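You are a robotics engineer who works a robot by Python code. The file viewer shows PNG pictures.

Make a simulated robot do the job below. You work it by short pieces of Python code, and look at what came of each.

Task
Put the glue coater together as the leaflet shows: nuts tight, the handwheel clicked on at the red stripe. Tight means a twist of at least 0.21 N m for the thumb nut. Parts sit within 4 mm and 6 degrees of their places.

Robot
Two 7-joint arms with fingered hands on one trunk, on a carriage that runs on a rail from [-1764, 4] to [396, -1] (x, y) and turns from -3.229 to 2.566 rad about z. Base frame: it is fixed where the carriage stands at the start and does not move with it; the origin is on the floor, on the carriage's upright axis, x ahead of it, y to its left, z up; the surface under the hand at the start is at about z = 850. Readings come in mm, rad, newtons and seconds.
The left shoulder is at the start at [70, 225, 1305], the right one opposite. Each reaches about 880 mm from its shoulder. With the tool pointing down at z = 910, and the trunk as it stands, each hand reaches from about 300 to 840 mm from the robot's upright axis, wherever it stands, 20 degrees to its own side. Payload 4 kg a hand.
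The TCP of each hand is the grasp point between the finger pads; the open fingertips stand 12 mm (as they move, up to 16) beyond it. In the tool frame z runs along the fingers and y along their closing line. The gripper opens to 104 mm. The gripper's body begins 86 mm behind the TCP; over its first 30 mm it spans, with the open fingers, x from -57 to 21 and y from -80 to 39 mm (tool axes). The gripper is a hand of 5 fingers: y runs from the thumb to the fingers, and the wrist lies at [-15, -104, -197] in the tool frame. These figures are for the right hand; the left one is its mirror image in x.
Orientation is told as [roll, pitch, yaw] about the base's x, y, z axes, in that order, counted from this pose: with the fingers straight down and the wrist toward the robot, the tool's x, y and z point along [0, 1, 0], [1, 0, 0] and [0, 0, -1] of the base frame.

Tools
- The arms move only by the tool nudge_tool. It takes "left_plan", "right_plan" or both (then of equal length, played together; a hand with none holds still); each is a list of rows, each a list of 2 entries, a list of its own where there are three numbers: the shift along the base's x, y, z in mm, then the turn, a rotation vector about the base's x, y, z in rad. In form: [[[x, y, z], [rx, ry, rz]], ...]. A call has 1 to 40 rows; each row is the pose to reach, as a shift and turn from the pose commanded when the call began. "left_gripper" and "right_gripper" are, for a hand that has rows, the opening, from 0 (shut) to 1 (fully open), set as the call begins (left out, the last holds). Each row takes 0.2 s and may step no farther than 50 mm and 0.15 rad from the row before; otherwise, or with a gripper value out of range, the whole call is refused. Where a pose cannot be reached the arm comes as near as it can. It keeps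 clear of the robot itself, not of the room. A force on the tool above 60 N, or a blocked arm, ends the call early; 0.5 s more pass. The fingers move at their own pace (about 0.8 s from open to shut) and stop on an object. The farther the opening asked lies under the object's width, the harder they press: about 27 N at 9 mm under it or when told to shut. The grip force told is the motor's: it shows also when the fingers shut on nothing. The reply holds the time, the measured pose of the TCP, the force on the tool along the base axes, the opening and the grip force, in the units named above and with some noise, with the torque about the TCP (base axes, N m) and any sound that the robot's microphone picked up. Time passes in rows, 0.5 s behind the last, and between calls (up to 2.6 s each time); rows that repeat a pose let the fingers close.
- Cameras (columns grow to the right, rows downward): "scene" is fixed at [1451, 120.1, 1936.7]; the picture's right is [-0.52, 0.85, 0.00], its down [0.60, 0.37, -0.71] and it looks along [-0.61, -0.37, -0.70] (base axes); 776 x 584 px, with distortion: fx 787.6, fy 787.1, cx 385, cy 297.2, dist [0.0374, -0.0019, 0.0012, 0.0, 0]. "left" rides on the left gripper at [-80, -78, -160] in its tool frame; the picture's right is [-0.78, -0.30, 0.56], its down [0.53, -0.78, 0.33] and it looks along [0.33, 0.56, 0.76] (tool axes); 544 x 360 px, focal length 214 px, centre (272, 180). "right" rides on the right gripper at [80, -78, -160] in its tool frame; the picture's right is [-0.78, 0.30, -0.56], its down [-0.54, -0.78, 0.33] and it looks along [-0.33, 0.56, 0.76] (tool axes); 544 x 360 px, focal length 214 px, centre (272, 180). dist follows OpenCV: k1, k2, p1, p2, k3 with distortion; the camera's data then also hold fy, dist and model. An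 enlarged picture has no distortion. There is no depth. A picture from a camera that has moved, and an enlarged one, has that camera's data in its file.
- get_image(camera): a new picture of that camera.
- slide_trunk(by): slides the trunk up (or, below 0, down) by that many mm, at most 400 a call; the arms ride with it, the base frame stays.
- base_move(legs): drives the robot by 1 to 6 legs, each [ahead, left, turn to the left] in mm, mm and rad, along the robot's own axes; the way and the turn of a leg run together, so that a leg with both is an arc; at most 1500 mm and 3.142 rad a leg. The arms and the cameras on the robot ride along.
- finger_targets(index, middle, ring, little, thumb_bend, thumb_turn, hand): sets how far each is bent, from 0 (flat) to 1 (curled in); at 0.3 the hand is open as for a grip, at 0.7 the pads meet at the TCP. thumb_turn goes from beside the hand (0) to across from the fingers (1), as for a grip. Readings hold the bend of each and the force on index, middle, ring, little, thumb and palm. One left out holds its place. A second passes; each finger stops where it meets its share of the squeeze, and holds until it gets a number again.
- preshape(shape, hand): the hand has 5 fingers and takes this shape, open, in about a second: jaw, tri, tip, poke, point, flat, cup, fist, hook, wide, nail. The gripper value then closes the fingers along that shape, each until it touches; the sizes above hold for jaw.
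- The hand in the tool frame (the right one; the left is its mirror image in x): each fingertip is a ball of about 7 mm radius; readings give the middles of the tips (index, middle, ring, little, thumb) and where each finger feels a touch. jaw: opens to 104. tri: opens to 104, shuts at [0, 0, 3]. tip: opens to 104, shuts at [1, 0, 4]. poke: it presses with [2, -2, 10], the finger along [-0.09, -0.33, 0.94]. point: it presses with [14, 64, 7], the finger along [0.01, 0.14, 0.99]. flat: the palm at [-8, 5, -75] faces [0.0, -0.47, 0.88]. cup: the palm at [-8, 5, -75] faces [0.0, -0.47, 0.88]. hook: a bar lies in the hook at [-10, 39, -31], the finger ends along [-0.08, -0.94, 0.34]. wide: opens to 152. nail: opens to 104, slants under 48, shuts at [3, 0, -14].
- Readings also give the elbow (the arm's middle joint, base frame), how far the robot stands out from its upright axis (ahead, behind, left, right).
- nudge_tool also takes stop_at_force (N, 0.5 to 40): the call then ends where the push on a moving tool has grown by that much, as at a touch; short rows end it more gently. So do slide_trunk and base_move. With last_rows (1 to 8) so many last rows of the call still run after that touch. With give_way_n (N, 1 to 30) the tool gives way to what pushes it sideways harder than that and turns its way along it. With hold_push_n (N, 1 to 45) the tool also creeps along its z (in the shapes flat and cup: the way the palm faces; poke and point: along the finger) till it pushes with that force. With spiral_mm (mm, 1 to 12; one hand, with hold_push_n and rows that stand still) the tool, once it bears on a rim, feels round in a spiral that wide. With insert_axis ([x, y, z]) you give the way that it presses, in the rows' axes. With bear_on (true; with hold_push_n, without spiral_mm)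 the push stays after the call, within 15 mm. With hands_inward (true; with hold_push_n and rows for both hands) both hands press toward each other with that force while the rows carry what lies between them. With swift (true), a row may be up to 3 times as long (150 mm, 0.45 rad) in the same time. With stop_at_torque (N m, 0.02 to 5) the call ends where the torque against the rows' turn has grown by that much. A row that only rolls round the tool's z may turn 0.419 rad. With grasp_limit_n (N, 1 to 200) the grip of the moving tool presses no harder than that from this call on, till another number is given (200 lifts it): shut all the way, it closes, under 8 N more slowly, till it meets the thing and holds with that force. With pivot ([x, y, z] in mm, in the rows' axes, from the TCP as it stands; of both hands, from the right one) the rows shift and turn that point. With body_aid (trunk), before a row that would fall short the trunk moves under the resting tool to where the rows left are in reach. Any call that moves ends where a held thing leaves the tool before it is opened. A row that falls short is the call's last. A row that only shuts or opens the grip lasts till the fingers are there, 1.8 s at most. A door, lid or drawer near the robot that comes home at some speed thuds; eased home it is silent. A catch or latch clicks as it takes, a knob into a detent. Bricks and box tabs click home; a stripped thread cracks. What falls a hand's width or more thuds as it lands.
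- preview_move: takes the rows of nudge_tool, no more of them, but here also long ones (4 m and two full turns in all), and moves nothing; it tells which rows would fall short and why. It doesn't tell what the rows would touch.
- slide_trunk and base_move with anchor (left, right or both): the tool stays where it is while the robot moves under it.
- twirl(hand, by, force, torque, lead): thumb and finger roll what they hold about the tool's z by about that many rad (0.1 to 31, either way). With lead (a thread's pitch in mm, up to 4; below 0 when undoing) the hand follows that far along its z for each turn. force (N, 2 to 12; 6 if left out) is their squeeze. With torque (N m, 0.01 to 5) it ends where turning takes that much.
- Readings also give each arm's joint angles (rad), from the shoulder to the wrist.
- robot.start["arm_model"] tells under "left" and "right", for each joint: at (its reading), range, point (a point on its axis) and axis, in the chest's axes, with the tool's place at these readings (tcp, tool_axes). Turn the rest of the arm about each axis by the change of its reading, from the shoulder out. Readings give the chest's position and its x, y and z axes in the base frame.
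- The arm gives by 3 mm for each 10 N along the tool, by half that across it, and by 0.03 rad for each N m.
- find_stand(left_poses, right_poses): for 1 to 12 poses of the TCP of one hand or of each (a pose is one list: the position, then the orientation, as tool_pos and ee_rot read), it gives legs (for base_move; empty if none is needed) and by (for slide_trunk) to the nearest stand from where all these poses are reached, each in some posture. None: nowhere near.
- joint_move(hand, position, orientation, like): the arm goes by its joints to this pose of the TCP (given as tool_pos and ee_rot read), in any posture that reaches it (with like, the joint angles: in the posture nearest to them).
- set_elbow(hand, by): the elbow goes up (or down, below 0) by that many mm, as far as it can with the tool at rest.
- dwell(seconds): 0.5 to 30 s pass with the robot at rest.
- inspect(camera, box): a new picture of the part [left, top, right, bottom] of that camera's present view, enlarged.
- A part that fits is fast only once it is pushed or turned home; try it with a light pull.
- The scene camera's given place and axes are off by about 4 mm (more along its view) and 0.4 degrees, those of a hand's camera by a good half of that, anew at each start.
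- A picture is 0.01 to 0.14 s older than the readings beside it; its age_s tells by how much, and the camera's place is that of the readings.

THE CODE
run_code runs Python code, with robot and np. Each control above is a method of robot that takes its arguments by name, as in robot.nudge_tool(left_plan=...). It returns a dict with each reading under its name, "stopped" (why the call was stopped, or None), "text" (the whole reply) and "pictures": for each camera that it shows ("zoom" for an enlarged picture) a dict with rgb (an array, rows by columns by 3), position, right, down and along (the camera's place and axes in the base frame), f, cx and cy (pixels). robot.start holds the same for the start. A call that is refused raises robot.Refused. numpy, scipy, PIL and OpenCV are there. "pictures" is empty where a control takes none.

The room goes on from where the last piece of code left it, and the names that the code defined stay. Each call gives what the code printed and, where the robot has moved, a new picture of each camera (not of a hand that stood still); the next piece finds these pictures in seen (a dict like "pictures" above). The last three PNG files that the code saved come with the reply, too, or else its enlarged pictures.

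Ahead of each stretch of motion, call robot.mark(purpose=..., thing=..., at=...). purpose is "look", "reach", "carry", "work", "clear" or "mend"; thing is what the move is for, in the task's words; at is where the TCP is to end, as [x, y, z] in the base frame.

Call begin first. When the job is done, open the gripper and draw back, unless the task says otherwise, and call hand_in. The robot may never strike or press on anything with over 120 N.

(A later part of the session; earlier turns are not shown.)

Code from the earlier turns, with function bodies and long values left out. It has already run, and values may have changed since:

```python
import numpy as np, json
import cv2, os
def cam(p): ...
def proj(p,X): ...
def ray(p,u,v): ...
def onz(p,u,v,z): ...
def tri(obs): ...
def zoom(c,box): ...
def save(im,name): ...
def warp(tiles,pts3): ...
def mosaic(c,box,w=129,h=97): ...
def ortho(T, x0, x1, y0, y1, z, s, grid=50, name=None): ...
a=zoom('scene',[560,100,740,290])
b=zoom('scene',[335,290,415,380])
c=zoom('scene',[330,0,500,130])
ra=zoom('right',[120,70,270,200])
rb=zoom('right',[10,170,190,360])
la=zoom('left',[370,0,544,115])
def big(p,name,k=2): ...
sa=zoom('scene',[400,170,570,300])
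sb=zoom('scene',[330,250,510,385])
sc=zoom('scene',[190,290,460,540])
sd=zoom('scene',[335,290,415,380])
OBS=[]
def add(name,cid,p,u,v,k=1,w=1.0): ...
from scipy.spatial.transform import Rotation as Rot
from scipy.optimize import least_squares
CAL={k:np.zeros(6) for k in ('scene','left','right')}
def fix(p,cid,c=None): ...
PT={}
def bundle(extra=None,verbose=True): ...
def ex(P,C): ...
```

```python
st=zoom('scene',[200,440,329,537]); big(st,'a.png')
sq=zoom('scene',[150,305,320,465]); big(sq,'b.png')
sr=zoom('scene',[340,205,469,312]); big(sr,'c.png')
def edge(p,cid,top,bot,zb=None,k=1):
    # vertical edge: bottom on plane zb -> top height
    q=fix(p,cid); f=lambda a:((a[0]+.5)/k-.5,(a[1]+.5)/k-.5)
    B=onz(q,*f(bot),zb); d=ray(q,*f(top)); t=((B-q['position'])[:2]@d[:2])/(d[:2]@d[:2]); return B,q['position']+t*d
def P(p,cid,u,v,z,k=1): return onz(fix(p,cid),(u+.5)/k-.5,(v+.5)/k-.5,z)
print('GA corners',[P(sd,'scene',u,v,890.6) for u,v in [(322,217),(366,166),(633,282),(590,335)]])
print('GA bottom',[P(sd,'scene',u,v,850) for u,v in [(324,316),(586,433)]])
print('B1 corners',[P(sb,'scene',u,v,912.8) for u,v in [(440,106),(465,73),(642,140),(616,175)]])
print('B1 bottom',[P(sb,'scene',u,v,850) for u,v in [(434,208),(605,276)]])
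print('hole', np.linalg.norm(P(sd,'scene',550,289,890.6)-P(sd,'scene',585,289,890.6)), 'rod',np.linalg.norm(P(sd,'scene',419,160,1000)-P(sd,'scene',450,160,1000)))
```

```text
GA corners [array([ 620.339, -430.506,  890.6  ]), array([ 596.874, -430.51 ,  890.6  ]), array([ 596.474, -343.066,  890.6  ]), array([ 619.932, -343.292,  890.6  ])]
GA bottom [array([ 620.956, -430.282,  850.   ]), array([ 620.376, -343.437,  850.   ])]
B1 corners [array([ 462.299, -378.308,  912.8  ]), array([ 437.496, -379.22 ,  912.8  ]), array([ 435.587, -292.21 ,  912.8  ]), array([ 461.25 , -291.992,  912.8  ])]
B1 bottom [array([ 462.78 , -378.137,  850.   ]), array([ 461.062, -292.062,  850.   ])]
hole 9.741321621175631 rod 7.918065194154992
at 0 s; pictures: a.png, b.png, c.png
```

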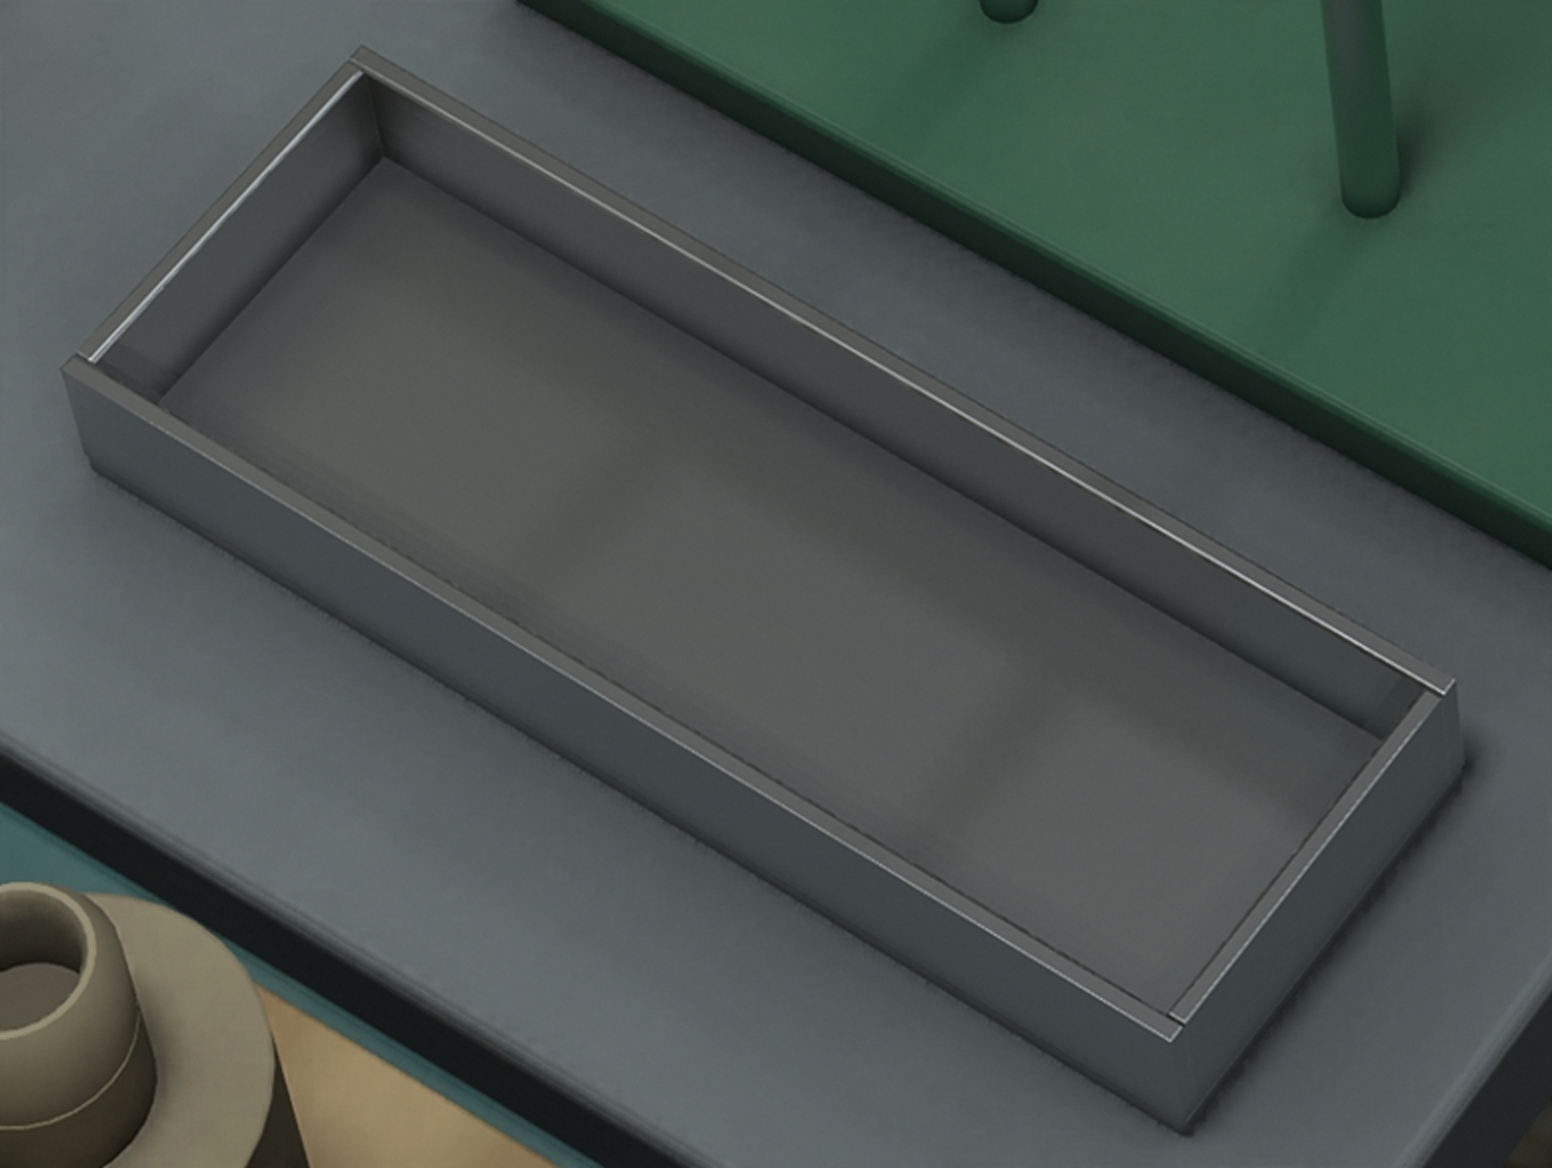

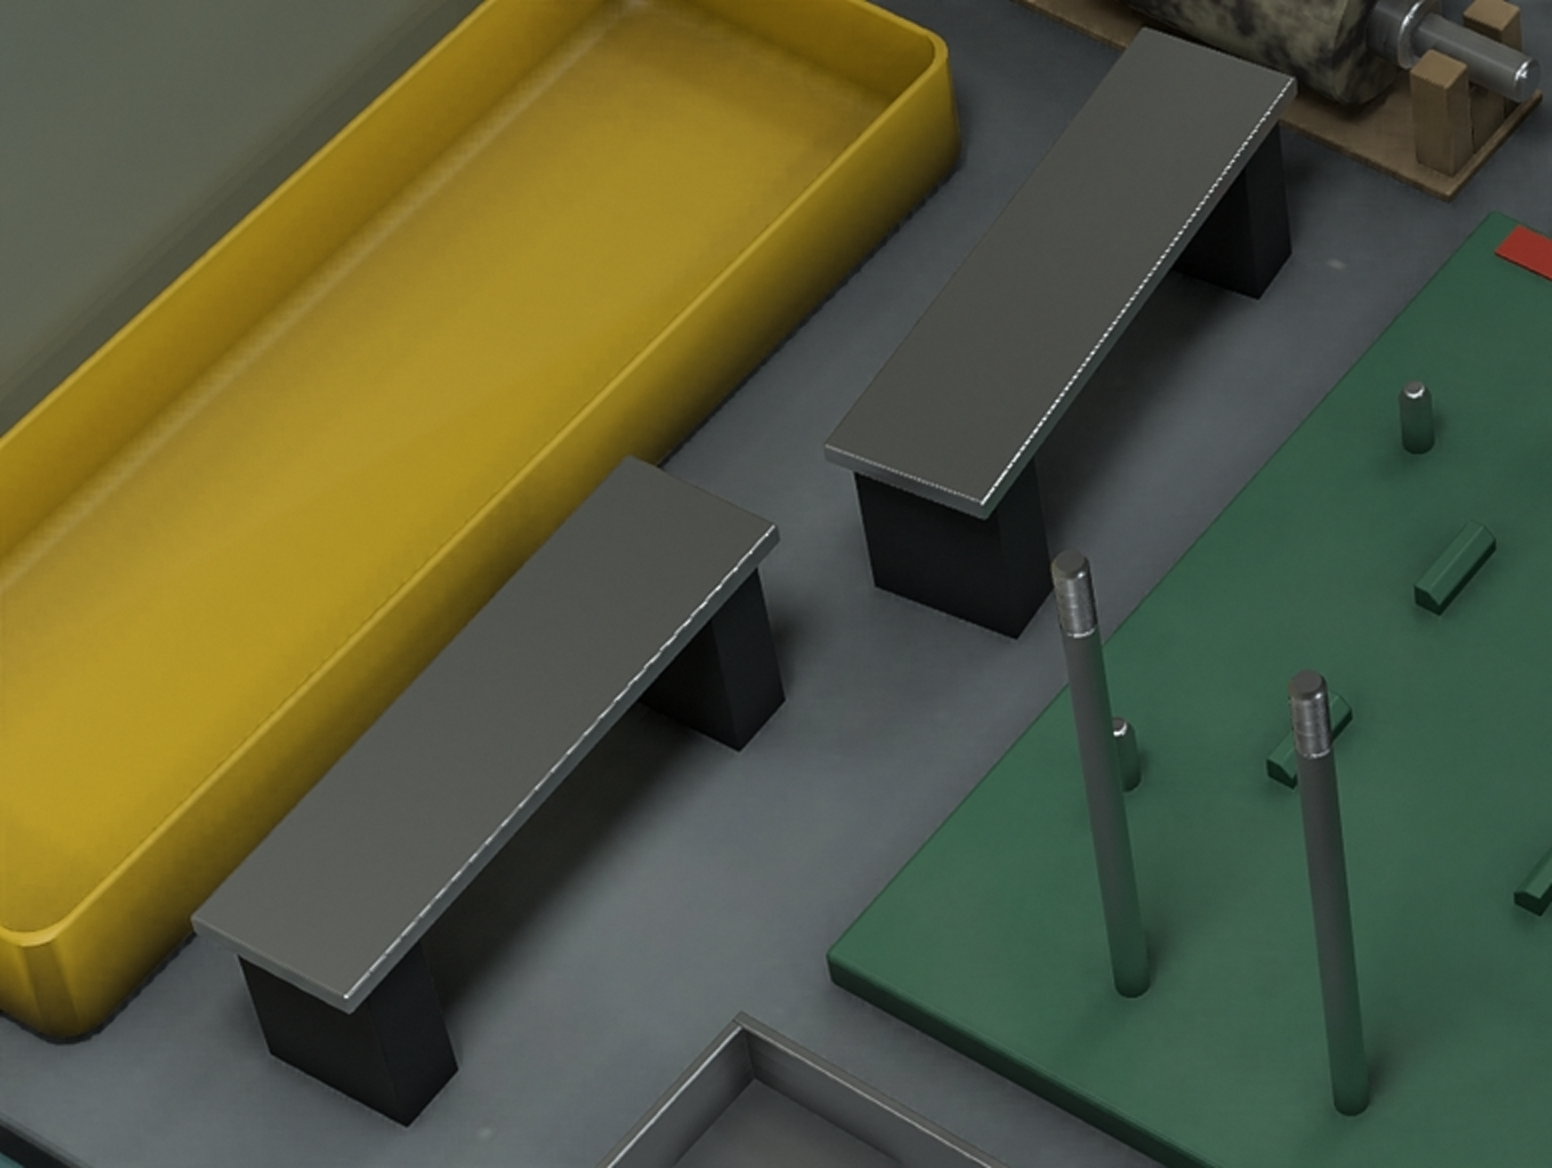

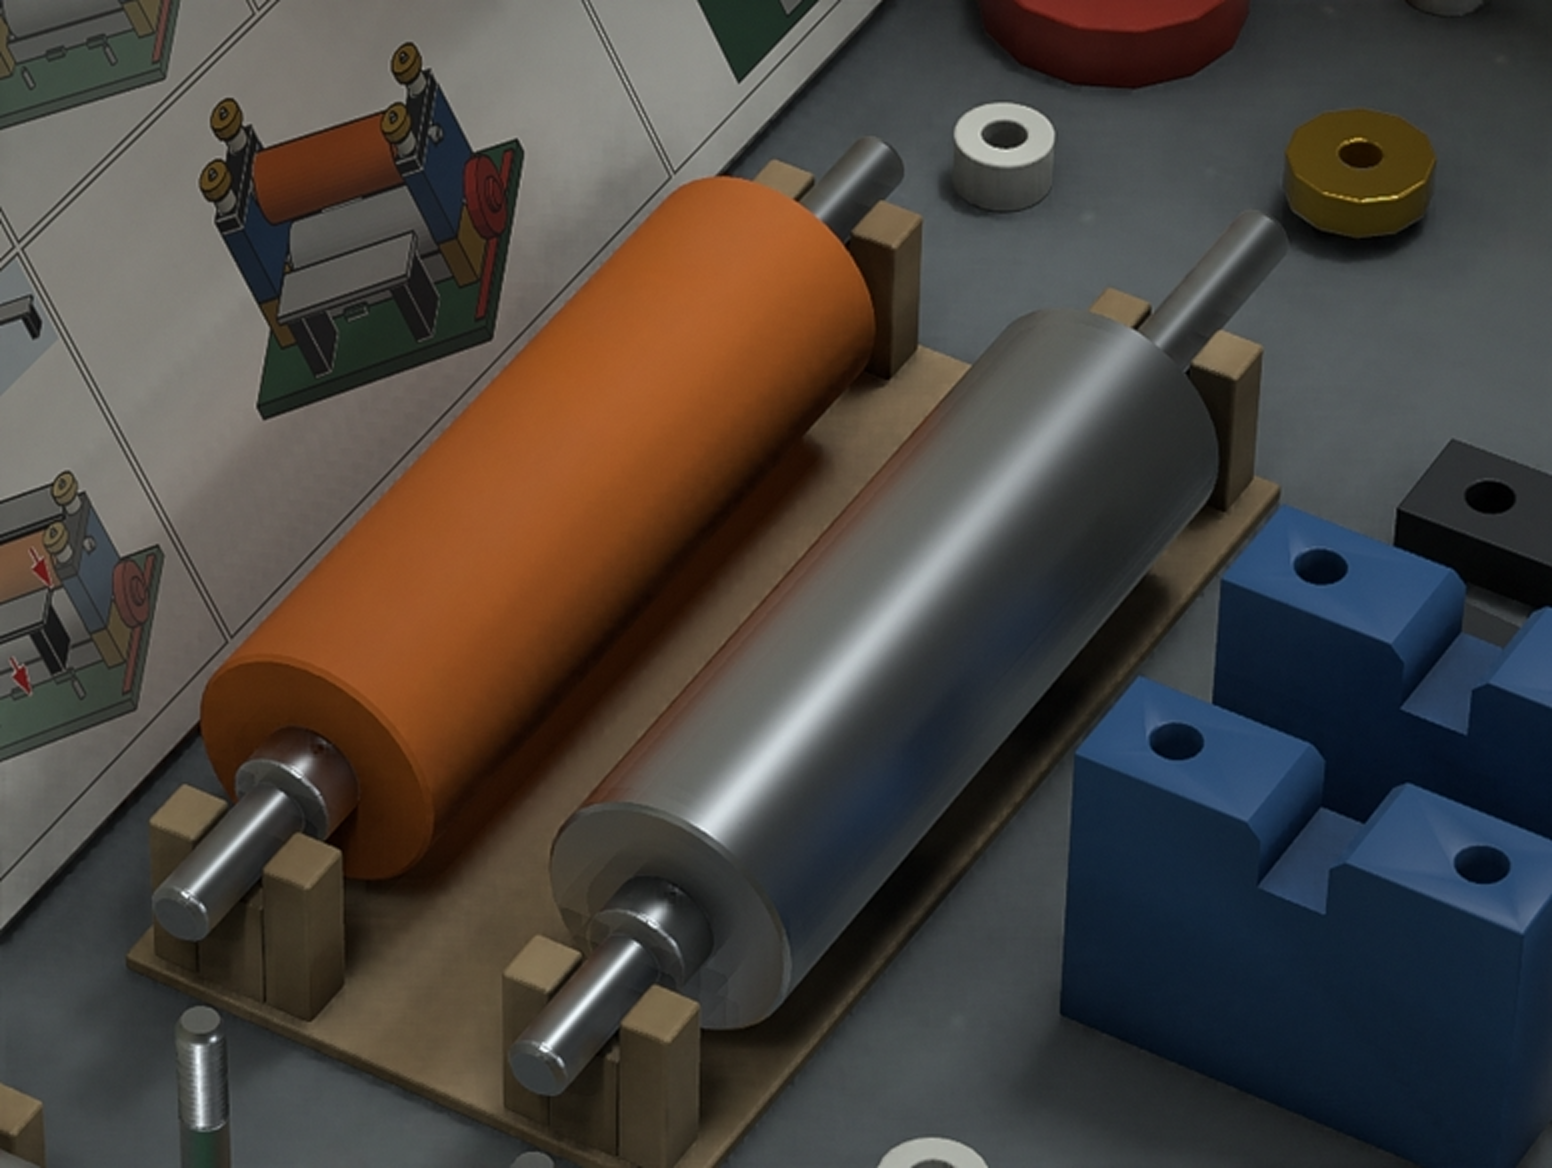

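```python
print('tray',edge(st,'scene',(62,369),(90,468),850,2),edge(st,'scene',(1173,1041),(1186,1133),850,2),edge(st,'scene',(1455,682),(1463,775),850,2))
for z in (872,):
    TC=np.array([P(st,'scene',u,v,z,2) for u,v in [(62,369),(360,45),(1455,682),(1173,1042)]]); print(TC,TC.mean(0))
print('legs T2',[P(sq,'scene',u,v,850,2) for u,v in [(271,1053),(408,1127),(457,1070),(739,751),(785,699)]])
print('legs T1',[P(sq,'scene',u,v,850,2) for u,v in [(875,586),(1017,638),(1258,298),(1291,251)]])
for z in (905,908,911,914):
    for pts in ([(191,918),(346,999),(778,526),(630,456)],[(824,447),(983,504),(1296,78),(1144,27)]):
        C4=np.array([P(sq,'scene',u,v,z,2) for u,v in pts]); print(z,C4.mean(0),np.linalg.norm(C4[0]-C4[1]),np.linalg.norm(C4[1]-C4[2]),np.degrees(np.arctan2(*(C4[1]+C4[0]-C4[2]-C4[3])[1::-1])))
print('base corner',P(sq,'scene',828,957,860,2),P(sq,'scene',832,980,850,2),P(sq,'scene',1494,211,860,2))
print('lug',[P(sq,'scene',u,v,860,2) for u,v in [(1416,601),(1437,613),(1495,552),(1269,775),(1290,786),(1516,902),(1540,915)]], edge(sq,'scene',(1415,585),(1416,601),860,2))
f2=lambda u,v:((u+.5)/2-.5,(v+.5)/2-.5)
print('steel end+',tri([(fix(sr,'scene'),*f2(538,1070)),(fix(rb,'right'),*f2(752,84))]))
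print('steel end-',tri([(fix(sr,'scene'),*f2(1263,232)),(fix(rb,'right'),*f2(469,544))]))
print('or end+',tri([(fix(sr,'scene'),*f2(181,917)),(fix(rb,'right'),*f2(848,141))]))
print('or end-',tri([(fix(sr,'scene'),*f2(879,160)),(fix(rb,'right'),*f2(643,550))]))
print('slot blue',edge(sr,'scene',(1075,758),(1061,1015),850,2))
```

```text
tray (array([1004.951, -483.364,  850.   ]), array([1004.937, -483.353,  873.317])) (array([1008.017, -303.684,  850.   ]), array([1007.938, -303.601,  872.444])) (array([ 948.6  , -302.717,  850.   ]), array([ 948.454, -302.542,  872.209]))
[[1004.383 -484.098  872.   ]
 [ 944.577 -483.274  872.   ]
 [ 948.355 -302.624  872.   ]
 [1007.863 -303.697  872.   ]] [ 976.295 -393.423  872.   ]
legs T2 [array([ 997.817, -578.518,  850.   ]), array([ 996.767, -538.972,  850.   ]), array([ 979.588, -539.743,  850.   ]), array([ 876.902, -542.747,  850.   ]), array([ 859.19 , -543.258,  850.   ])]
legs T1 [array([ 820.94 , -546.455,  850.   ]), array([ 815.908, -507.426,  850.   ]), array([ 696.766, -521.923,  850.   ]), array([ 679.268, -524.125,  850.   ])]
905 [ 926.948 -562.655  905.   ] 43.298301243545446 151.58758379806895 1.511649113796883
905 [ 747.982 -536.92   905.   ] 42.840160836738846 151.6019312706692 6.847782079494943
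908 [ 928.476 -560.676  908.   ] 43.17215508071083 151.14594540856402 1.5116491137968646
908 [ 750.031 -535.016  908.   ] 42.71534942960356 151.16025108094212 6.84778207949495
911 [ 930.003 -558.697  911.   ] 43.0460089178762 150.70430701905923 1.5116491137968895
911 [ 752.079 -533.112  911.   ] 42.59053802246839 150.7185708912149 6.8477820794949285
914 [ 931.531 -556.718  914.   ] 42.91986275504169 150.2626686295543 1.5116491137968717
914 [ 754.128 -531.208  914.   ] 42.46572661533312 150.27689070148784 6.847782079494982
base corner [ 917.215 -482.362  860.   ] [ 916.758 -483.179  850.   ] [ 648.311 -482.069  860.   ]
lug [array([ 763.345, -427.115,  860.   ]), array([ 763.766, -420.766,  860.   ]), array([ 741.038, -419.415,  860.   ]), array([ 823.734, -427.004,  860.   ]), array([ 823.797, -420.993,  860.   ]), array([ 823.904, -357.938,  860.   ]), array([ 824.072, -351.267,  860.   ])] (array([ 763.345, -427.115,  860.   ]), array([ 763.289, -427.043,  865.998]))
steel end+ (array([ 551.246, -434.986,  882.29 ]), [np.float64(0.41860152676791357), np.float64(0.41860152676778983)])
steel end- (array([ 284.235, -433.953,  882.82 ]), [np.float64(0.007288751266680883), np.float64(0.007288751266783711)])
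or end+ (array([ 550.799, -508.995,  881.758]), [np.float64(0.23820555891998463), np.float64(0.2382055589199136)])
or end- (array([ 303.511, -508.586,  882.761]), [np.float64(0.49956328579900033), np.float64(0.49956328579896564)])
slot blue (array([ 462.72 , -378.287,  850.   ]), array([ 462.778, -378.403,  913.068]))
at 0 s; pictures: none, as the robot has not moved
```

```python
AM=robot.start['arm_model']
R0=np.array([[0,1,0],[1,0,0],[0,0,-1.]]).T
def Rrpy(e): return Rot.from_euler('xyz',e).as_matrix()@R0
def rpy(R): return Rot.from_matrix(R@R0.T).as_euler('xyz')
def Rz(a): return Rot.from_rotvec([0,0,a]).as_matrix()
def ori(yaw,lean=0,pitch=0):
    # yaw deg; lean deg about the tool's y (positive: wrist goes toward the tool's +x); pitch about tool x (positive: wrist goes toward tool +y)
    return Rz(np.radians(yaw))@R0@Rot.from_rotvec([0,-np.radians(lean),0]).as_matrix()@Rot.from_rotvec([np.radians(pitch),0,0]).as_matrix()
def fk(h,q):
    m=AM[h]; R=np.eye(3); t=np.zeros(3); pts=[]; axs=[]
    for i in range(7):
        a=R@np.array(m['axis'][i]); a/=np.linalg.norm(a); p=R@np.array(m['point'][i])+t
        pts.append(p); axs.append(a)
        Ri=Rot.from_rotvec(a*(q[i]-m['at'][i])).as_matrix(); R=Ri@R; t=Ri@(t-p)+p
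    return R@np.array(m['tcp'])+t, R@np.array(m['tool_axes']).T, np.array(pts), np.array(axs)
def ik(h,pos,R,stand,q0,it=80):
    x,y,hd,zc=stand; Rc=Rz(hd); pc=Rc.T@(np.array(pos,float)-[x,y,zc]); Rt=Rc.T@R
    lo,hi=np.array(AM[h]['range']).T; q=np.array(q0,float); mid=(lo+hi)/2
    for k in range(it):
        p,Rr,pts,axs=fk(h,q)
        e=np.r_[(pc-p)/300,Rot.from_matrix(Rt@Rr.T).as_rotvec()]
        J=np.vstack([np.cross(axs,p-pts).T/300,axs.T])
        Ji=J.T@np.linalg.inv(J@J.T+1e-3*np.eye(6))
        g=-((q-mid)/((hi-lo)/2))**5*0.3 if k<it-15 else np.zeros(7)
        dq=Ji@e+(np.eye(7)-Ji@J)@g
        dq*=min(1,0.3/np.abs(dq).max()); q=np.clip(q+dq,lo+.02,hi-.02)
    p,Rr,pts,axs=fk(h,q)
    err=np.linalg.norm(pc-p)+300*np.linalg.norm(Rot.from_matrix(Rt@Rr.T).as_rotvec())
    return q,err,np.minimum(q-lo,hi-q).min(),Rc@pts[3]+[x,y,zc]
print(ori(-90,-30)@np.array([0,0,-1]), ori(-90,0,10)@np.array([0,0,-1]))
QR=np.array(AM['right']['at']); QL=np.array(AM['left']['at'])
def test(h,stand,poses):
    for n,p,R in poses:
        best=None
        for q0 in (QR*1 if h=='right' else QL*1, np.array([0.6,0.8,0,1.5,1.3,-1.3,0.3])*(1 if h=='right' else np.array([1,1,1,1,1,1,1]))):
            r=ik(h,p,R,stand,q0)
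            if best is None or (r[1]>2,-r[2])<(best[1]>2,-best[2]): best=r
        print(f'{n:10s} err {best[1]:6.1f} margin {best[2]:.2f} q',np.round(best[0],2),'elbow',np.round(best[3]))
for hd in (-90,-75):
    print('LEFT',hd)
    test('left',(396,0,np.radians(hd),1305),[('tray180',(976,-393,865),ori(-179)),('tray180up',(976,-393,1040),ori(-179)),('tray put',(782,-388,875),ori(-90)),('T1',(750,-535,905),ori(-83)),('T2',(928,-561,905),ori(-88)),('Tput',(782,-322,915),ori(-90)),('nut',(175,-305,860),ori(-135))])
RP=[('GA',(608,-387,880),ori(-90,-30)),('GB',(584,-297,880),ori(-9,-30)),('Gfar hi',(887,-388,1050),ori(-90,-30)),('Gfar lo',(887,-388,890),ori(-90,-30)),('roll',(427,-509,882),ori(-90)),('rollput',(782,-388,894),ori(-90)),('blue',(395,-335,900),ori(-90)),('bluefar',(887,-388,1070),ori(-90)),('strap',(306,-342,858),ori(-90)),('nut',(172,-305,858),ori(-90)),('sp',(165,-455,858),ori(-90)),('R4',(887,-418,1020),ori(-30)),('R1',(678,-358,1020),ori(-45))]
for hd in (-65,-50):
    print('RIGHT',hd); test('right',(396,0,np.radians(hd),1305),RP)
```

```text
[-0.5   -0.     0.866] [ 0.    -0.174  0.985]
LEFT -90
tray180    err    0.0 margin 0.45 q [ 0.43  1.14 -0.59  0.84  1.92 -1.55 -2.14] elbow [ 925. -149. 1174.]
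tray180up  err    0.0 margin 0.37 q [ 0.95  1.48 -1.09  1.16  2.19 -1.64 -1.91] elbow [ 958. -114. 1285.]
tray put   err    0.0 margin 0.41 q [ 0.41  1.51 -1.23  2.11  0.19 -0.6   1.39] elbow [ 959.  -92. 1272.]
T1         err    0.0 margin 0.68 q [ 0.75  1.17 -1.19  1.84  0.59 -0.89  1.07] elbow [ 926. -179. 1200.]
T2         err    0.0 margin 1.16 q [ 0.78  1.26 -1.16  1.35  1.3  -0.54  0.18] elbow [ 940. -160. 1226.]
Tput       err    0.0 margin 0.19 q [ 0.42  1.73 -1.36  2.32 -0.03 -0.6   1.63] elbow [ 960.  -59. 1339.]
nut        err    0.0 margin 0.33 q [ 0.5  -0.07 -1.48  1.68  0.04 -1.31  0.8 ] elbow [ 576. -233. 1010.]
LEFT -75
tray180    err    0.0 margin 0.37 q [ 0.95  0.76 -0.97  0.54  1.76 -1.63 -2.19] elbow [ 902. -160. 1164.]
tray180up  err    0.0 margin 0.27 q [ 1.26  1.03 -1.24  0.97  2.02 -1.74 -1.87] elbow [ 952. -113. 1253.]
tray put   err    0.0 margin 0.53 q [ 0.63  1.15 -1.22  1.98  0.51 -0.75  0.88] elbow [ 950.  -25. 1184.]
T1         err    0.0 margin 0.88 q [ 0.9   0.77 -1.23  1.63  0.63 -0.97  0.84] elbow [ 901. -149. 1150.]
T2         err    0.0 margin 1.09 q [ 0.96  0.83 -1.13  1.13  1.21 -0.73  0.02] elbow [ 915. -144. 1172.]
Tput       err    0.0 margin 0.29 q [ 0.58  1.38 -1.22  2.22  0.45 -0.75  0.99] elbow [ 964.   26. 1238.]
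nut        err    0.0 margin 0.15 q [ 0.39 -0.25 -1.5   1.53  0.05 -1.23  0.56] elbow [ 564. -157. 1006.]
RIGHT -65
GA         err    0.0 margin 0.55 q [ 0.04  0.16 -0.83  1.97 -0.38 -1.25  1.49] elbow [ 196. -200.  968.]
GB         err    0.0 margin 0.65 q [ 0.4   0.48 -0.98  1.87  1.07 -1.01  0.09] elbow [ 148. -338. 1025.]
Gfar hi    err    0.0 margin 0.05 q [ 1.16 -0.35 -1.39  1.15  0.32 -1.46  2.05] elbow [ 466. -363. 1184.]
Gfar lo    err   41.7 margin 0.02 q [ 0.83 -0.38 -1.36  0.83 -0.04 -1.14  2.05] elbow [ 450. -305. 1099.]
roll       err    0.0 margin 0.43 q [ 0.11  0.36 -0.51  2.02 -0.17 -1.58  0.97] elbow [ 145. -253.  987.]
rollput    err    0.0 margin 0.05 q [ 0.95 -0.35 -1.48  1.    0.29 -1.64  1.78] elbow [ 452. -333. 1125.]
blue       err    0.0 margin 0.09 q [-0.46  0.12 -0.54  2.42 -0.65 -1.54  0.83] elbow [137. -48. 994.]
bluefar    err  285.4 margin 0.02 q [ 1.47 -0.38 -1.57  0.59  0.84 -1.62  1.69] elbow [ 483. -375. 1275.]
strap      err    0.0 margin 0.09 q [-0.53  0.65 -0.52  2.42 -0.41 -1.41  1.26] elbow [ -10. -127. 1057.]
nut        err    0.0 margin 0.06 q [-1.06 -0.09  0.37  2.45  0.17 -0.78  0.18] elbow [ 122.  111. 1122.]
sp         err    0.0 margin 0.27 q [-0.58  0.19  0.43  2.24  0.24 -1.12  0.25] elbow [  85.  -39. 1017.]
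R4         err    0.0 margin 0.07 q [ 1.31 -0.33 -1.46  0.87  0.86 -1.04  0.7 ] elbow [ 468. -380. 1226.]
R1         err    0.0 margin 0.53 q [ 1.35  0.17 -1.64  1.94  0.68 -1.47  1.48] elbow [ 327. -473. 1229.]
RIGHT -50
GA         err    0.0 margin 0.39 q [-0.18  0.22 -0.58  2.12 -0.46 -1.25  1.52] elbow [ 193. -207.  973.]
GB         err    0.0 margin 0.47 q [ 0.09  0.65 -0.66  2.04  1.   -0.97  0.14] elbow [ 145. -355. 1029.]
Gfar hi    err    0.0 margin 0.33 q [ 1.   -0.07 -1.15  1.44  0.11 -1.66  1.99] elbow [ 486. -392. 1128.]
Gfar lo    err    0.0 margin 0.26 q [ 0.68 -0.14 -1.07  1.17 -0.23 -1.31  1.98] elbow [ 457. -323. 1050.]
roll       err    0.0 margin 0.32 q [-0.15  0.54 -0.26  2.19 -0.11 -1.58  1.13] elbow [ 121. -288. 1011.]
rollput    err    0.0 margin 0.19 q [ 0.84 -0.04 -1.27  1.3   0.15 -1.82  1.8 ] elbow [ 459. -374. 1084.]
blue       err   25.2 margin 0.02 q [-0.66  0.2  -0.39  2.49 -0.66 -1.53  1.04] elbow [  99.  -91. 1030.]
bluefar    err    0.0 margin 0.11 q [ 1.55 -0.29 -1.68  0.91  1.   -1.69  1.89] elbow [ 564. -368. 1296.]
strap      err    0.0 margin 0.04 q [-0.84  0.79 -0.39  2.48 -0.5  -1.41  1.63] elbow [ -21. -220. 1127.]
nut        err   33.8 margin 0.02 q [-1.13 -0.38  0.62  2.41  0.49 -0.63 -0.08] elbow [ 176.   93. 1154.]
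sp         err    0.0 margin 0.24 q [-0.71 -0.07  0.8   2.27  0.41 -1.04  0.06] elbow [ 141.  -30. 1038.]
R4         err    0.0 margin 0.46 q [ 1.25  0.06 -1.37  1.26  0.73 -1.2   0.88] elbow [ 476. -448. 1203.]
R1         err    0.0 margin 0.36 q [ 1.36  0.46 -1.66  2.15  0.67 -1.56  1.64] elbow [ 365. -518. 1238.]
at 0 s; pictures: none, as the robot has not moved
```

```python
LP=[('tray',(976,-393,867),ori(-179)),('trayup',(976,-393,1040),ori(-179)),('trayhi',(782,-388,1040),ori(-90)),('GB',(584,-297,882),ori(-9.4,33)),('GBup',(600,-297,1060),ori(-9.4,33)),('Gfar hi',(887,-388,1050),ori(-90,33)),('Gfar lo',(887,-388,892),ori(-90,33)),('roll',(427,-509,885),ori(-90)),('rollhi',(678,-388,1060),ori(-90)),('B1',(449,-335,900),ori(-90,33)),('K1',(360,-340,862),ori(-90)),('N1',(229,-440,860),ori(-120)),('N0',(236,-332,860),ori(-120)),('R3',(887,-358,1020),ori(-90)),('T2',(928,-561,905),ori(-88)),('Tput',(782,-322,915),ori(-90))]
RP=[('GA',(608,-387,882),ori(-90,-33)),('Gnear hi',(678,-388,1050),ori(-90,-33)),('Gnear lo',(678,-388,892),ori(-90,-33)),('roll',(427,-509,885),ori(-90)),('rollhi',(782,-388,1060),ori(-90)),('B2',(395,-335,900),ori(-90,-33)),('K2',(306,-342,862),ori(-90)),('Knear',(678,-388,1025),ori(-90)),('nut',(172,-305,858),ori(-90)),('sp',(165,-455,858),ori(-90)),('R2',(678,-418,1020),ori(-45))]
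def test2(h,stand,poses):
    out=[]
    for n,p,R in poses:
        best=None
        for q0 in (QR*1 if h=='right' else QL*1, np.array([0.6,0.8,-0.8,1.5,0.5,-1.1,1.0])):
            r=ik(h,p,R,stand,q0,60)
            if best is None or (r[1]>2,-r[2])<(best[1]>2,-best[2]): best=r
        out.append(f'{n}:{best[2]:.2f}'+('' if best[1]<2 else f'(X{best[1]:.0f})'))
    print(h,round(np.degrees(stand[2])),stand[3],' '.join(out))
for hd in (-95,-85,-75):
    for zc in (1305,1400):
        test2('left',(396,0,np.radians(hd),zc),LP); test2('right',(396,0,np.radians(hd),zc),RP)
print(robot.find_stand(left_poses=[list(p)+list(rpy(R)) for n,p,R in LP[:12]],right_poses=[list(p)+list(rpy(R)) for n,p,R in RP])['text'])
a=zoom('scene',[120,480,330,584]); save(a['rgb'],'a.png'); sn=a
b=zoom('right',[200,0,340,110]); big(b,'b.png'); rn=b
```

```text
left -95 1305 tray:0.57 trayup:0.45 trayhi:0.11 GB:0.18 GBup:0.02(X221) Gfar hi:0.51 Gfar lo:0.89 roll:0.58 rollhi:0.02(X85) B1:0.15 K1:0.45 N1:0.52 N0:0.52 R3:0.34 T2:1.11 Tput:0.17
right -95 1305 GA:0.35 Gnear hi:0.13 Gnear lo:0.17 roll:0.54 rollhi:0.02(X418) B2:0.28 K2:0.31 Knear:0.02(X168) nut:0.16 sp:0.51 R2:0.06
left -95 1400 tray:0.33 trayup:0.50 trayhi:0.23 GB:0.48 GBup:0.02(X68) Gfar hi:0.69 Gfar lo:1.16 roll:0.77 rollhi:0.04 B1:0.45 K1:0.60 N1:0.47 N0:0.51 R3:0.47 T2:1.13 Tput:0.42
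right -95 1400 GA:0.33 Gnear hi:0.16 Gnear lo:0.14 roll:0.48 rollhi:0.02(X430) B2:0.56 K2:0.58 Knear:0.02(X156) nut:0.46 sp:0.78 R2:0.06
left -85 1305 tray:0.45 trayup:0.32 trayhi:0.18 GB:0.24 GBup:0.02(X132) Gfar hi:0.49 Gfar lo:0.87 roll:0.63 rollhi:0.02(X3) B1:0.23 K1:0.46 N1:0.34 N0:0.39 R3:0.38 T2:1.22 Tput:0.22
right -85 1305 GA:0.45 Gnear hi:0.27 Gnear lo:0.29 roll:0.48 rollhi:0.02(X287) B2:0.19 K2:0.22 Knear:0.02(X25) nut:0.10 sp:0.41 R2:0.25
left -85 1400 tray:0.02(X34) trayup:0.43 trayhi:0.30 GB:0.52 GBup:0.02(X19) Gfar hi:0.14 Gfar lo:1.03 roll:0.67 rollhi:0.13 B1:0.52 K1:0.59 N1:0.29 N0:0.39 R3:0.51 T2:1.00 Tput:0.45
right -85 1400 GA:0.43 Gnear hi:0.28 Gnear lo:0.27 roll:0.64 rollhi:0.02(X302) B2:0.49 K2:0.50 Knear:0.02(X3) nut:0.41 sp:0.68 R2:0.25
left -75 1305 tray:0.38 trayup:0.27 trayhi:0.28 GB:0.30 GBup:0.02(X240) Gfar hi:0.85 Gfar lo:1.02 roll:0.54 rollhi:0.14 B1:0.32 K1:0.40 N1:0.17 N0:0.27 R3:0.45 T2:1.09 Tput:0.29
right -75 1305 GA:0.54 Gnear hi:0.33 Gnear lo:0.39 roll:0.43 rollhi:0.02(X130) B2:0.12 K2:0.14 Knear:0.17 nut:0.07 sp:0.33 R2:0.45
left -75 1400 tray:0.32(X32) trayup:0.35 trayhi:0.40 GB:0.53 GBup:0.07 Gfar hi:0.98 Gfar lo:1.07 roll:0.48 rollhi:0.24 B1:0.60 K1:0.48 N1:0.12 N0:0.27 R3:0.58 T2:0.81 Tput:0.52
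right -75 1400 GA:0.52 Gnear hi:0.38 Gnear lo:0.37 roll:0.68 rollhi:0.02(X144) B2:0.43 K2:0.44 Knear:0.19 nut:0.38 sp:0.60 R2:0.43
legs: None
by: None
at 0 s; pictures: scene, a.png, b.png
```

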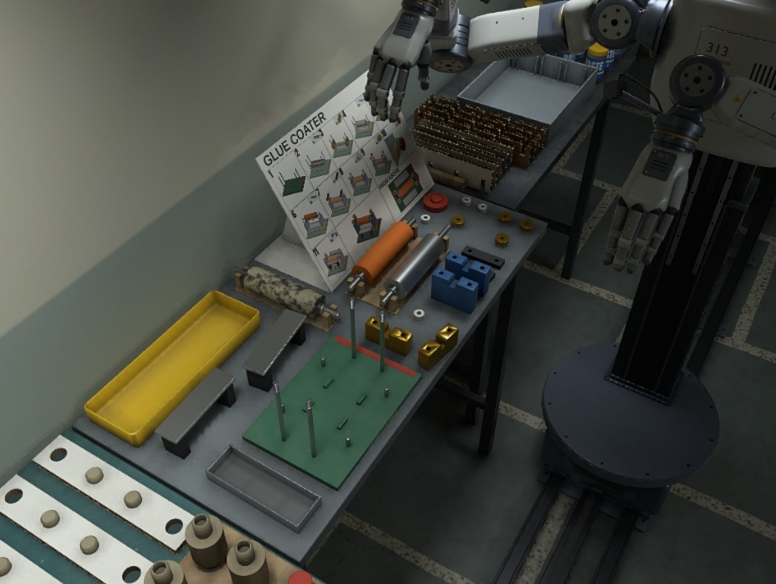

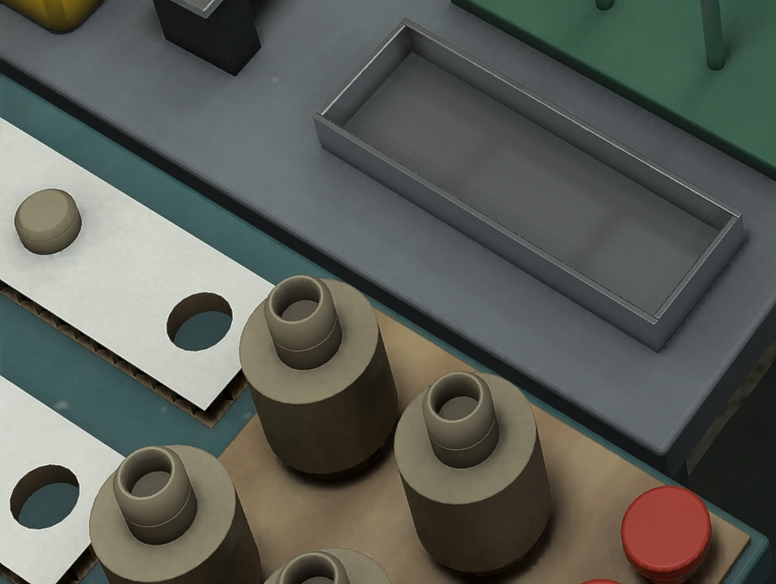

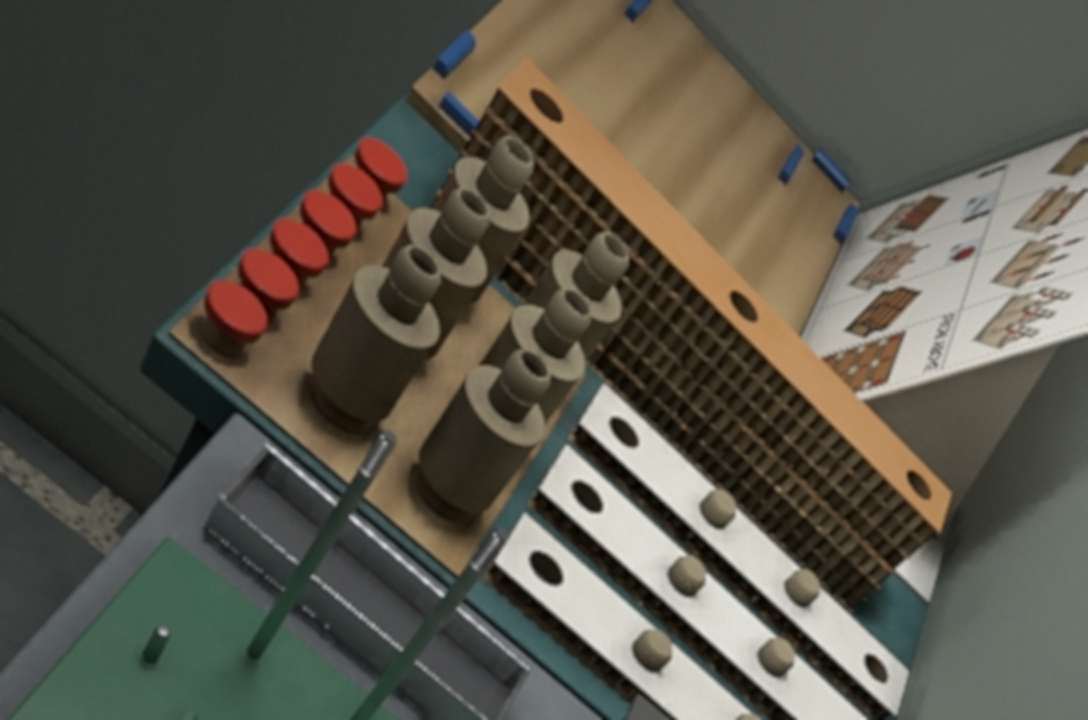

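```python
print(tri([(fix(sn,'scene'),298,297),(fix(rn,'right'),*f2(533,366))]), tri([(fix(sn,'scene'),456,395),(fix(rn,'right'),*f2(422,262))]))
add('R3t','right',rn,387,438,2); add('R4t','right',rn,492,538,2)
add('R4t','scene',sq,1070,560,2); add('R3t','scene',sq,1307,682,2)
for hd,zc in ((-78,1370),(-82,1370)):
    test2('left',(396,0,np.radians(hd),zc),LP); test2('right',(396,0,np.radians(hd),zc),RP)
# small parts
for n,u,v,z in [('N2',478,206,861.5),('N3',576,241,861.5),('S2',305,133,860),('S3',377,163,860),('W boss',168,126,873),('W top',166,137,866)]:
    print(n,P(sa,'scene',u,v,z))
print('K1',[P(rb,'right',u,v,859.7,2) for u,v in [(309,298),(429,358)]])
```

```text
(array([1101.254, -391.242,  952.6  ]), [np.float64(0.5636824266111904), np.float64(0.5636824266111122)]) (array([1101.805, -316.157,  952.688]), [np.float64(0.681219835554128), np.float64(0.6812198355541409)])
left -78 1370 tray:0.02(X21) trayup:0.35 trayhi:0.32 GB:0.48 GBup:0.02(X28) Gfar hi:0.90 Gfar lo:1.02 roll:0.57 rollhi:0.16 B1:0.48 K1:0.52 N1:0.20 N0:0.31 R3:0.50 T2:0.98 Tput:0.42
right -78 1370 GA:0.51 Gnear hi:0.35 Gnear lo:0.36 roll:0.62 rollhi:0.02(X189) B2:0.34 K2:0.36 Knear:0.14 nut:0.29 sp:0.53 R2:0.38
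left -82 1370 tray:0.27 trayup:0.37 trayhi:0.28 GB:0.46 GBup:0.02(X51) Gfar hi:0.33 Gfar lo:1.01 roll:0.64 rollhi:0.12 B1:0.44 K1:0.54 N1:0.26 N0:0.36 R3:0.47 T2:1.05 Tput:0.39
right -82 1370 GA:0.47 Gnear hi:0.31 Gnear lo:0.31 roll:0.64 rollhi:0.02(X252) B2:0.37 K2:0.39 Knear:0.07 nut:0.30 sp:0.56 R2:0.31
N2 [ 166.545 -358.149  861.5  ]
N3 [ 166.526 -306.686  861.5  ]
S2 [ 156.7   -456.801  860.   ]
S3 [ 159.823 -415.588  860.   ]
W boss [ 202.299 -509.958  873.   ]
W top [ 202.373 -510.677  866.   ]
K1 [array([ 351.55, -311.62,  859.7 ]), array([ 346.9  , -371.798,  859.7  ])]
at 0 s; pictures: none, as the robot has not moved
```

```python
S=dict(robot.start); LOG=[]
def upd(r,show=True):
    global S
    for k,v in r.items():
        if k not in ('pictures',): S[k]=v
    LOG.append({k:v for k,v in r.items() if k!='pictures'})
    return r
def pose(h): return np.array(S[h+'_tool_pos'],float),Rrpy(S[h+'_ee_rot'])
def brief(h,r=None):
    r=r or LOG[-1]
    print(f"t={S['time']:.1f} {h} pos",np.round(S[h+'_tool_pos'],1),'rpy°',np.round(np.degrees(S[h+'_ee_rot']),1),'F',S[h+'_wrist_force'],'T',S[h+'_torque'],'w',S[h+'_width'],'grip',S[h+'_gripper_force'],'ff',S[h+'_finger forces'],'stopped:',r.get('stopped'))
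    known=('time','left_','right_','trunk','robot x','stands','chest')
    ex=[l for l in r['text'].split('\n') if not l.startswith(known)]
    if ex: print('   >>',ex)
def curve(h,wps,v=42,w=0.125,blend=40,ease=2.0,start=None):
    p0,Ra=start or pose(h)
    K=[np.zeros(6)]; B=[0]
    for wp in wps:
        p,R=wp[0],wp[1]
        K.append(np.r_[np.array(p,float)-p0, Rot.from_matrix(R@Ra.T).as_rotvec() if R is not None else K[-1][3:]]); B.append(wp[2] if len(wp)>2 else blend)
    K=np.array(K); L=lambda d: max(np.linalg.norm(d[:3]),np.linalg.norm(d[3:])*v/w,1e-6)
    pts=[K[0]]
    for i in range(1,len(K)-1):
        a=K[i-1]-K[i]; b=K[i+1]-K[i]
        A=K[i]+a*min(B[i]/L(a),0.5 if i>1 else .9); C=K[i]+b*min(B[i]/L(b),0.5 if i<len(K)-2 else .9)
        pts+=list(np.linspace(pts[-1],A,12)[1:])
        pts+=[(1-t)**2*A+2*t*(1-t)*K[i]+t*t*C for t in np.linspace(0,1,14)[1:]]
    pts+=list(np.linspace(pts[-1],K[-1],12)[1:]); pts=np.array(pts)
    s=np.r_[0,np.cumsum([L(d) for d in np.diff(pts,axis=0)])]/v
    return pts,s
def timed(pts,s,n=None,ease=2.0):
    if n is None: n=max(1,int(np.ceil(s[-1]+(ease if s[-1]>1 else 0))))
    t=np.arange(1,n+1)
    e=min(ease,n/2)
    sp=np.minimum(np.minimum((t-0.5)/e,(n-t+0.5)/e),1) if e>0 else np.ones(n)
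    u=np.cumsum(sp)/sp.sum()*s[-1]
    X=np.stack([np.interp(u,s,pts[:,j]) for j in range(6)],1)
    return [[list(map(float,x[:3])),list(map(float,x[3:]))] for x in X]
def plan(h,wps,v=42,w=0.125,blend=40,ease=2.0,hold=0,n=None):
    pts,s=curve(h,wps,v,w,blend); rows=timed(pts,s,n,ease); return rows+[rows[-1]]*hold
def go(h,wps,grip=None,v=42,w=0.125,blend=40,ease=2.0,hold=0,check=False,**kw):
    rows=plan(h,wps,v,w,blend,ease,hold)
    if check:
        print(len(rows),robot.preview_move(**{h+'_plan':rows})['text']); return rows
    a={h+'_plan':rows}
    if grip is not None: a[h+'_gripper']=float(grip)
    r=upd(robot.nudge_tool(**a,**kw)); brief(h); return r
def still(h,n=4,grip=None,**kw):
    a={h+'_plan':[[[0,0,0],[0,0,0]]]*n}
    if grip is not None: a[h+'_gripper']=float(grip)
    r=upd(robot.nudge_tool(**a,**kw)); brief(h); return r
def mark(p,t,at): robot.mark(purpose=p,thing=t,at=[float(x) for x in at])
mark('reach','glue tray (drive to the stand at the table)',[446,-519,1198])
r=upd(robot.base_move(legs=[[396,0,0],[0,0,-1.396]])); print(r['text'])
r=upd(robot.preshape(shape='tri',hand='left')); print(r['text'])
```

```text
time: 5.8
left_tool_pos: [440.9, -520.0, 1198.0]
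left_ee_rot: [-0.001, 0.001, -1.406]
left_wrist_force: [0.5, 0.9, 0.0]
left_torque: [0.01, -0.06, 0.02]
left_width: 103.6
left_gripper_force: 0.0
left_shape: jaw
left_bend: [0.3, 0.3, 0.3, 0.3, 0.3, 0.97]
left_finger forces: [0.0, 0.0, 0.1, 0.1, 0.0, 0.0]
left_fingertips: [[-6.5, 57.4, 3.5], [10.9, 59.8, 4.0], [28.3, 60.0, 0.5], [42.1, 57.5, -19.7], [0.4, -58.3, 2.1]]
left_joint angles: [1.653, 0.251, -1.386, 1.827, 1.047, -1.728, 1.484]
left_elbow: [748.6, -352.9, 1333.0]
right_tool_pos: [0.6, -483.0, 1237.0]
right_ee_rot: [0.002, -0.002, -1.407]
right_wrist_force: [0.0, 1.2, -0.7]
right_torque: [0.01, -0.04, -0.01]
right_width: 103.3
right_gripper_force: 0.0
right_shape: jaw
right_bend: [0.3, 0.3, 0.3, 0.3, 0.3, 0.97]
right_finger forces: [0.0, 0.1, 0.0, 0.0, 0.0, 0.0]
right_fingertips: [[5.8, 57.7, 3.2], [-11.2, 58.9, 3.8], [-26.9, 59.3, -0.3], [-42.4, 56.9, -18.5], [-1.2, -58.5, 2.0]]
right_joint angles: [0.188, 1.173, 0.599, 2.065, 1.3, -1.827, 0.257]
right_elbow: [-123.4, -195.6, 1185.3]
trunk travel left (down, up): [-800.0, 140.0]
robot x, y, heading: [396.5, -2.4, -1.406]
stands out: [595.0, 519.0, 349.0, 2367.0]
chest position: [395.3, 0.5, 1306.0]
chest axes: [[0.1636, -0.9865, 0.0002], [0.9865, 0.1636, 0.0005], [-0.0006, 0.0001, 1.0]]
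time: 6.7
left_tool_pos: [441.5, -520.3, 1197.8]
left_ee_rot: [-0.001, 0.001, -1.404]
left_wrist_force: [-0.3, -0.3, 0.0]
left_torque: [0.02, 0.0, -0.03]
left_width: 102.2
left_gripper_force: 0.0
left_shape: tri
left_bend: [0.31, 0.3, 0.93, 0.93, 0.3, 0.97]
left_finger forces: [0.1, 0.0, 0.1, 0.0, 0.0, 0.1]
left_fingertips: [[-7.5, 58.1, 3.3], [9.2, 58.8, 4.5], [24.7, -7.1, -51.7], [37.0, -9.4, -56.2], [0.4, -58.3, 2.1]]
left_joint angles: [1.653, 0.251, -1.386, 1.827, 1.047, -1.728, 1.484]
left_elbow: [748.2, -349.9, 1338.2]
right_tool_pos: [1.6, -485.1, 1235.5]
right_ee_rot: [0.001, 0.0, -1.405]
right_wrist_force: [0.0, -0.5, 0.6]
right_torque: [-0.02, -0.01, 0.02]
right_width: 103.3
right_gripper_force: 0.0
right_shape: jaw
right_bend: [0.3, 0.3, 0.3, 0.3, 0.3, 0.97]
right_finger forces: [0.0, 0.1, 0.0, 0.1, 0.0, 0.0]
right_fingertips: [[5.8, 57.7, 3.2], [-11.2, 58.9, 3.8], [-26.9, 59.3, -0.3], [-42.4, 56.9, -18.5], [-1.2, -58.5, 2.0]]
right_joint angles: [0.188, 1.173, 0.599, 2.065, 1.3, -1.827, 0.257]
right_elbow: [-120.8, -197.9, 1190.8]
trunk travel left (down, up): [-800.0, 140.0]
robot x, y, heading: [396.5, -2.4, -1.404]
stands out: [596.0, 522.0, 350.0, 2367.0]
chest position: [395.5, -1.7, 1304.7]
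chest axes: [[0.1646, -0.9864, 0.0], [0.9864, 0.1646, -0.0001], [0.0001, 0.0, 1.0]]
at 7 s; pictures: scene, right, left
```

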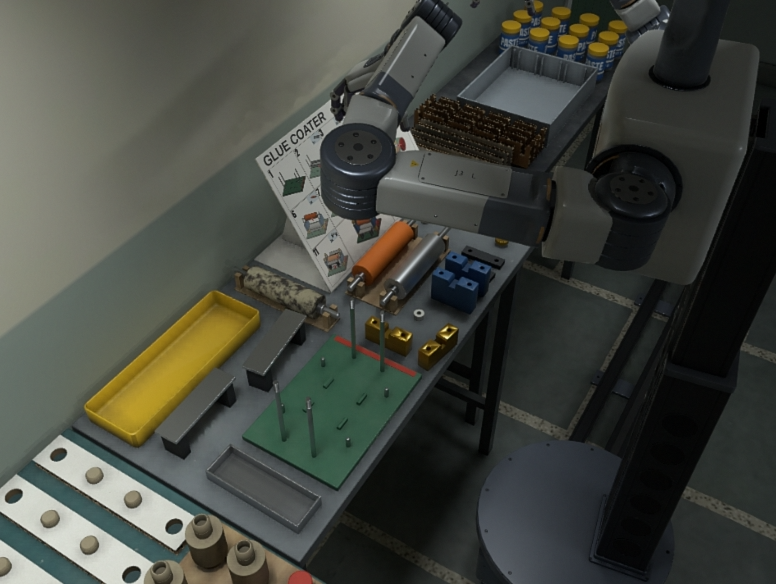

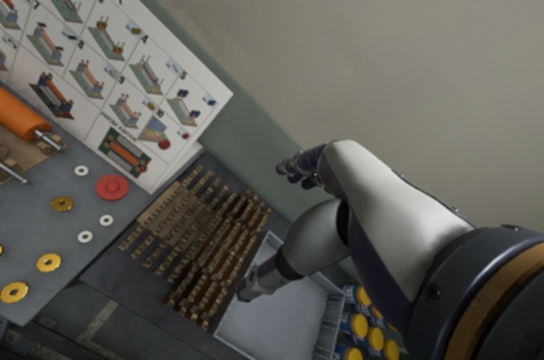

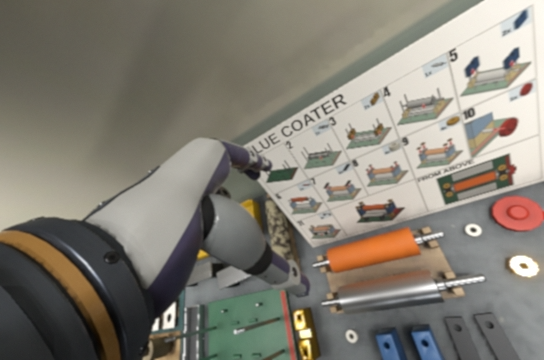

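```python
def campose(h,p):
    # TCP pose implied by the camera's data (nominal mount, from the start)
    return p['position']
for h in ('left','right'):
    print(h,cam(seen[h]))
l5=zoom('left',[440,0,544,110]); big(l5,'a.png')
lb=zoom('left',[300,180,544,360]); big(lb,'b.png')
rc=zoom('right',[0,150,170,310]); big(rc,'c.png')
```

```text
left {'position': array([ 349.6, -455.3, 1357.8]), 'right': array([-0.815,  0.163, -0.556]), 'down': array([ 0.398,  0.855, -0.332]), 'along': array([ 0.422, -0.492, -0.762]), 'f': 214.5, 'cx': 272.0, 'cy': 180.0, 'age_s': 0.041}
right {'position': array([  68.2, -393.2, 1396.6]), 'right': array([-0.716, -0.42 ,  0.558]), 'down': array([-0.656,  0.678, -0.331]), 'along': array([-0.239, -0.603, -0.761]), 'f': 214.5, 'cx': 272.0, 'cy': 180.0, 'age_s': 0.046}
at 7 s; pictures: a.png, b.png, c.png
```

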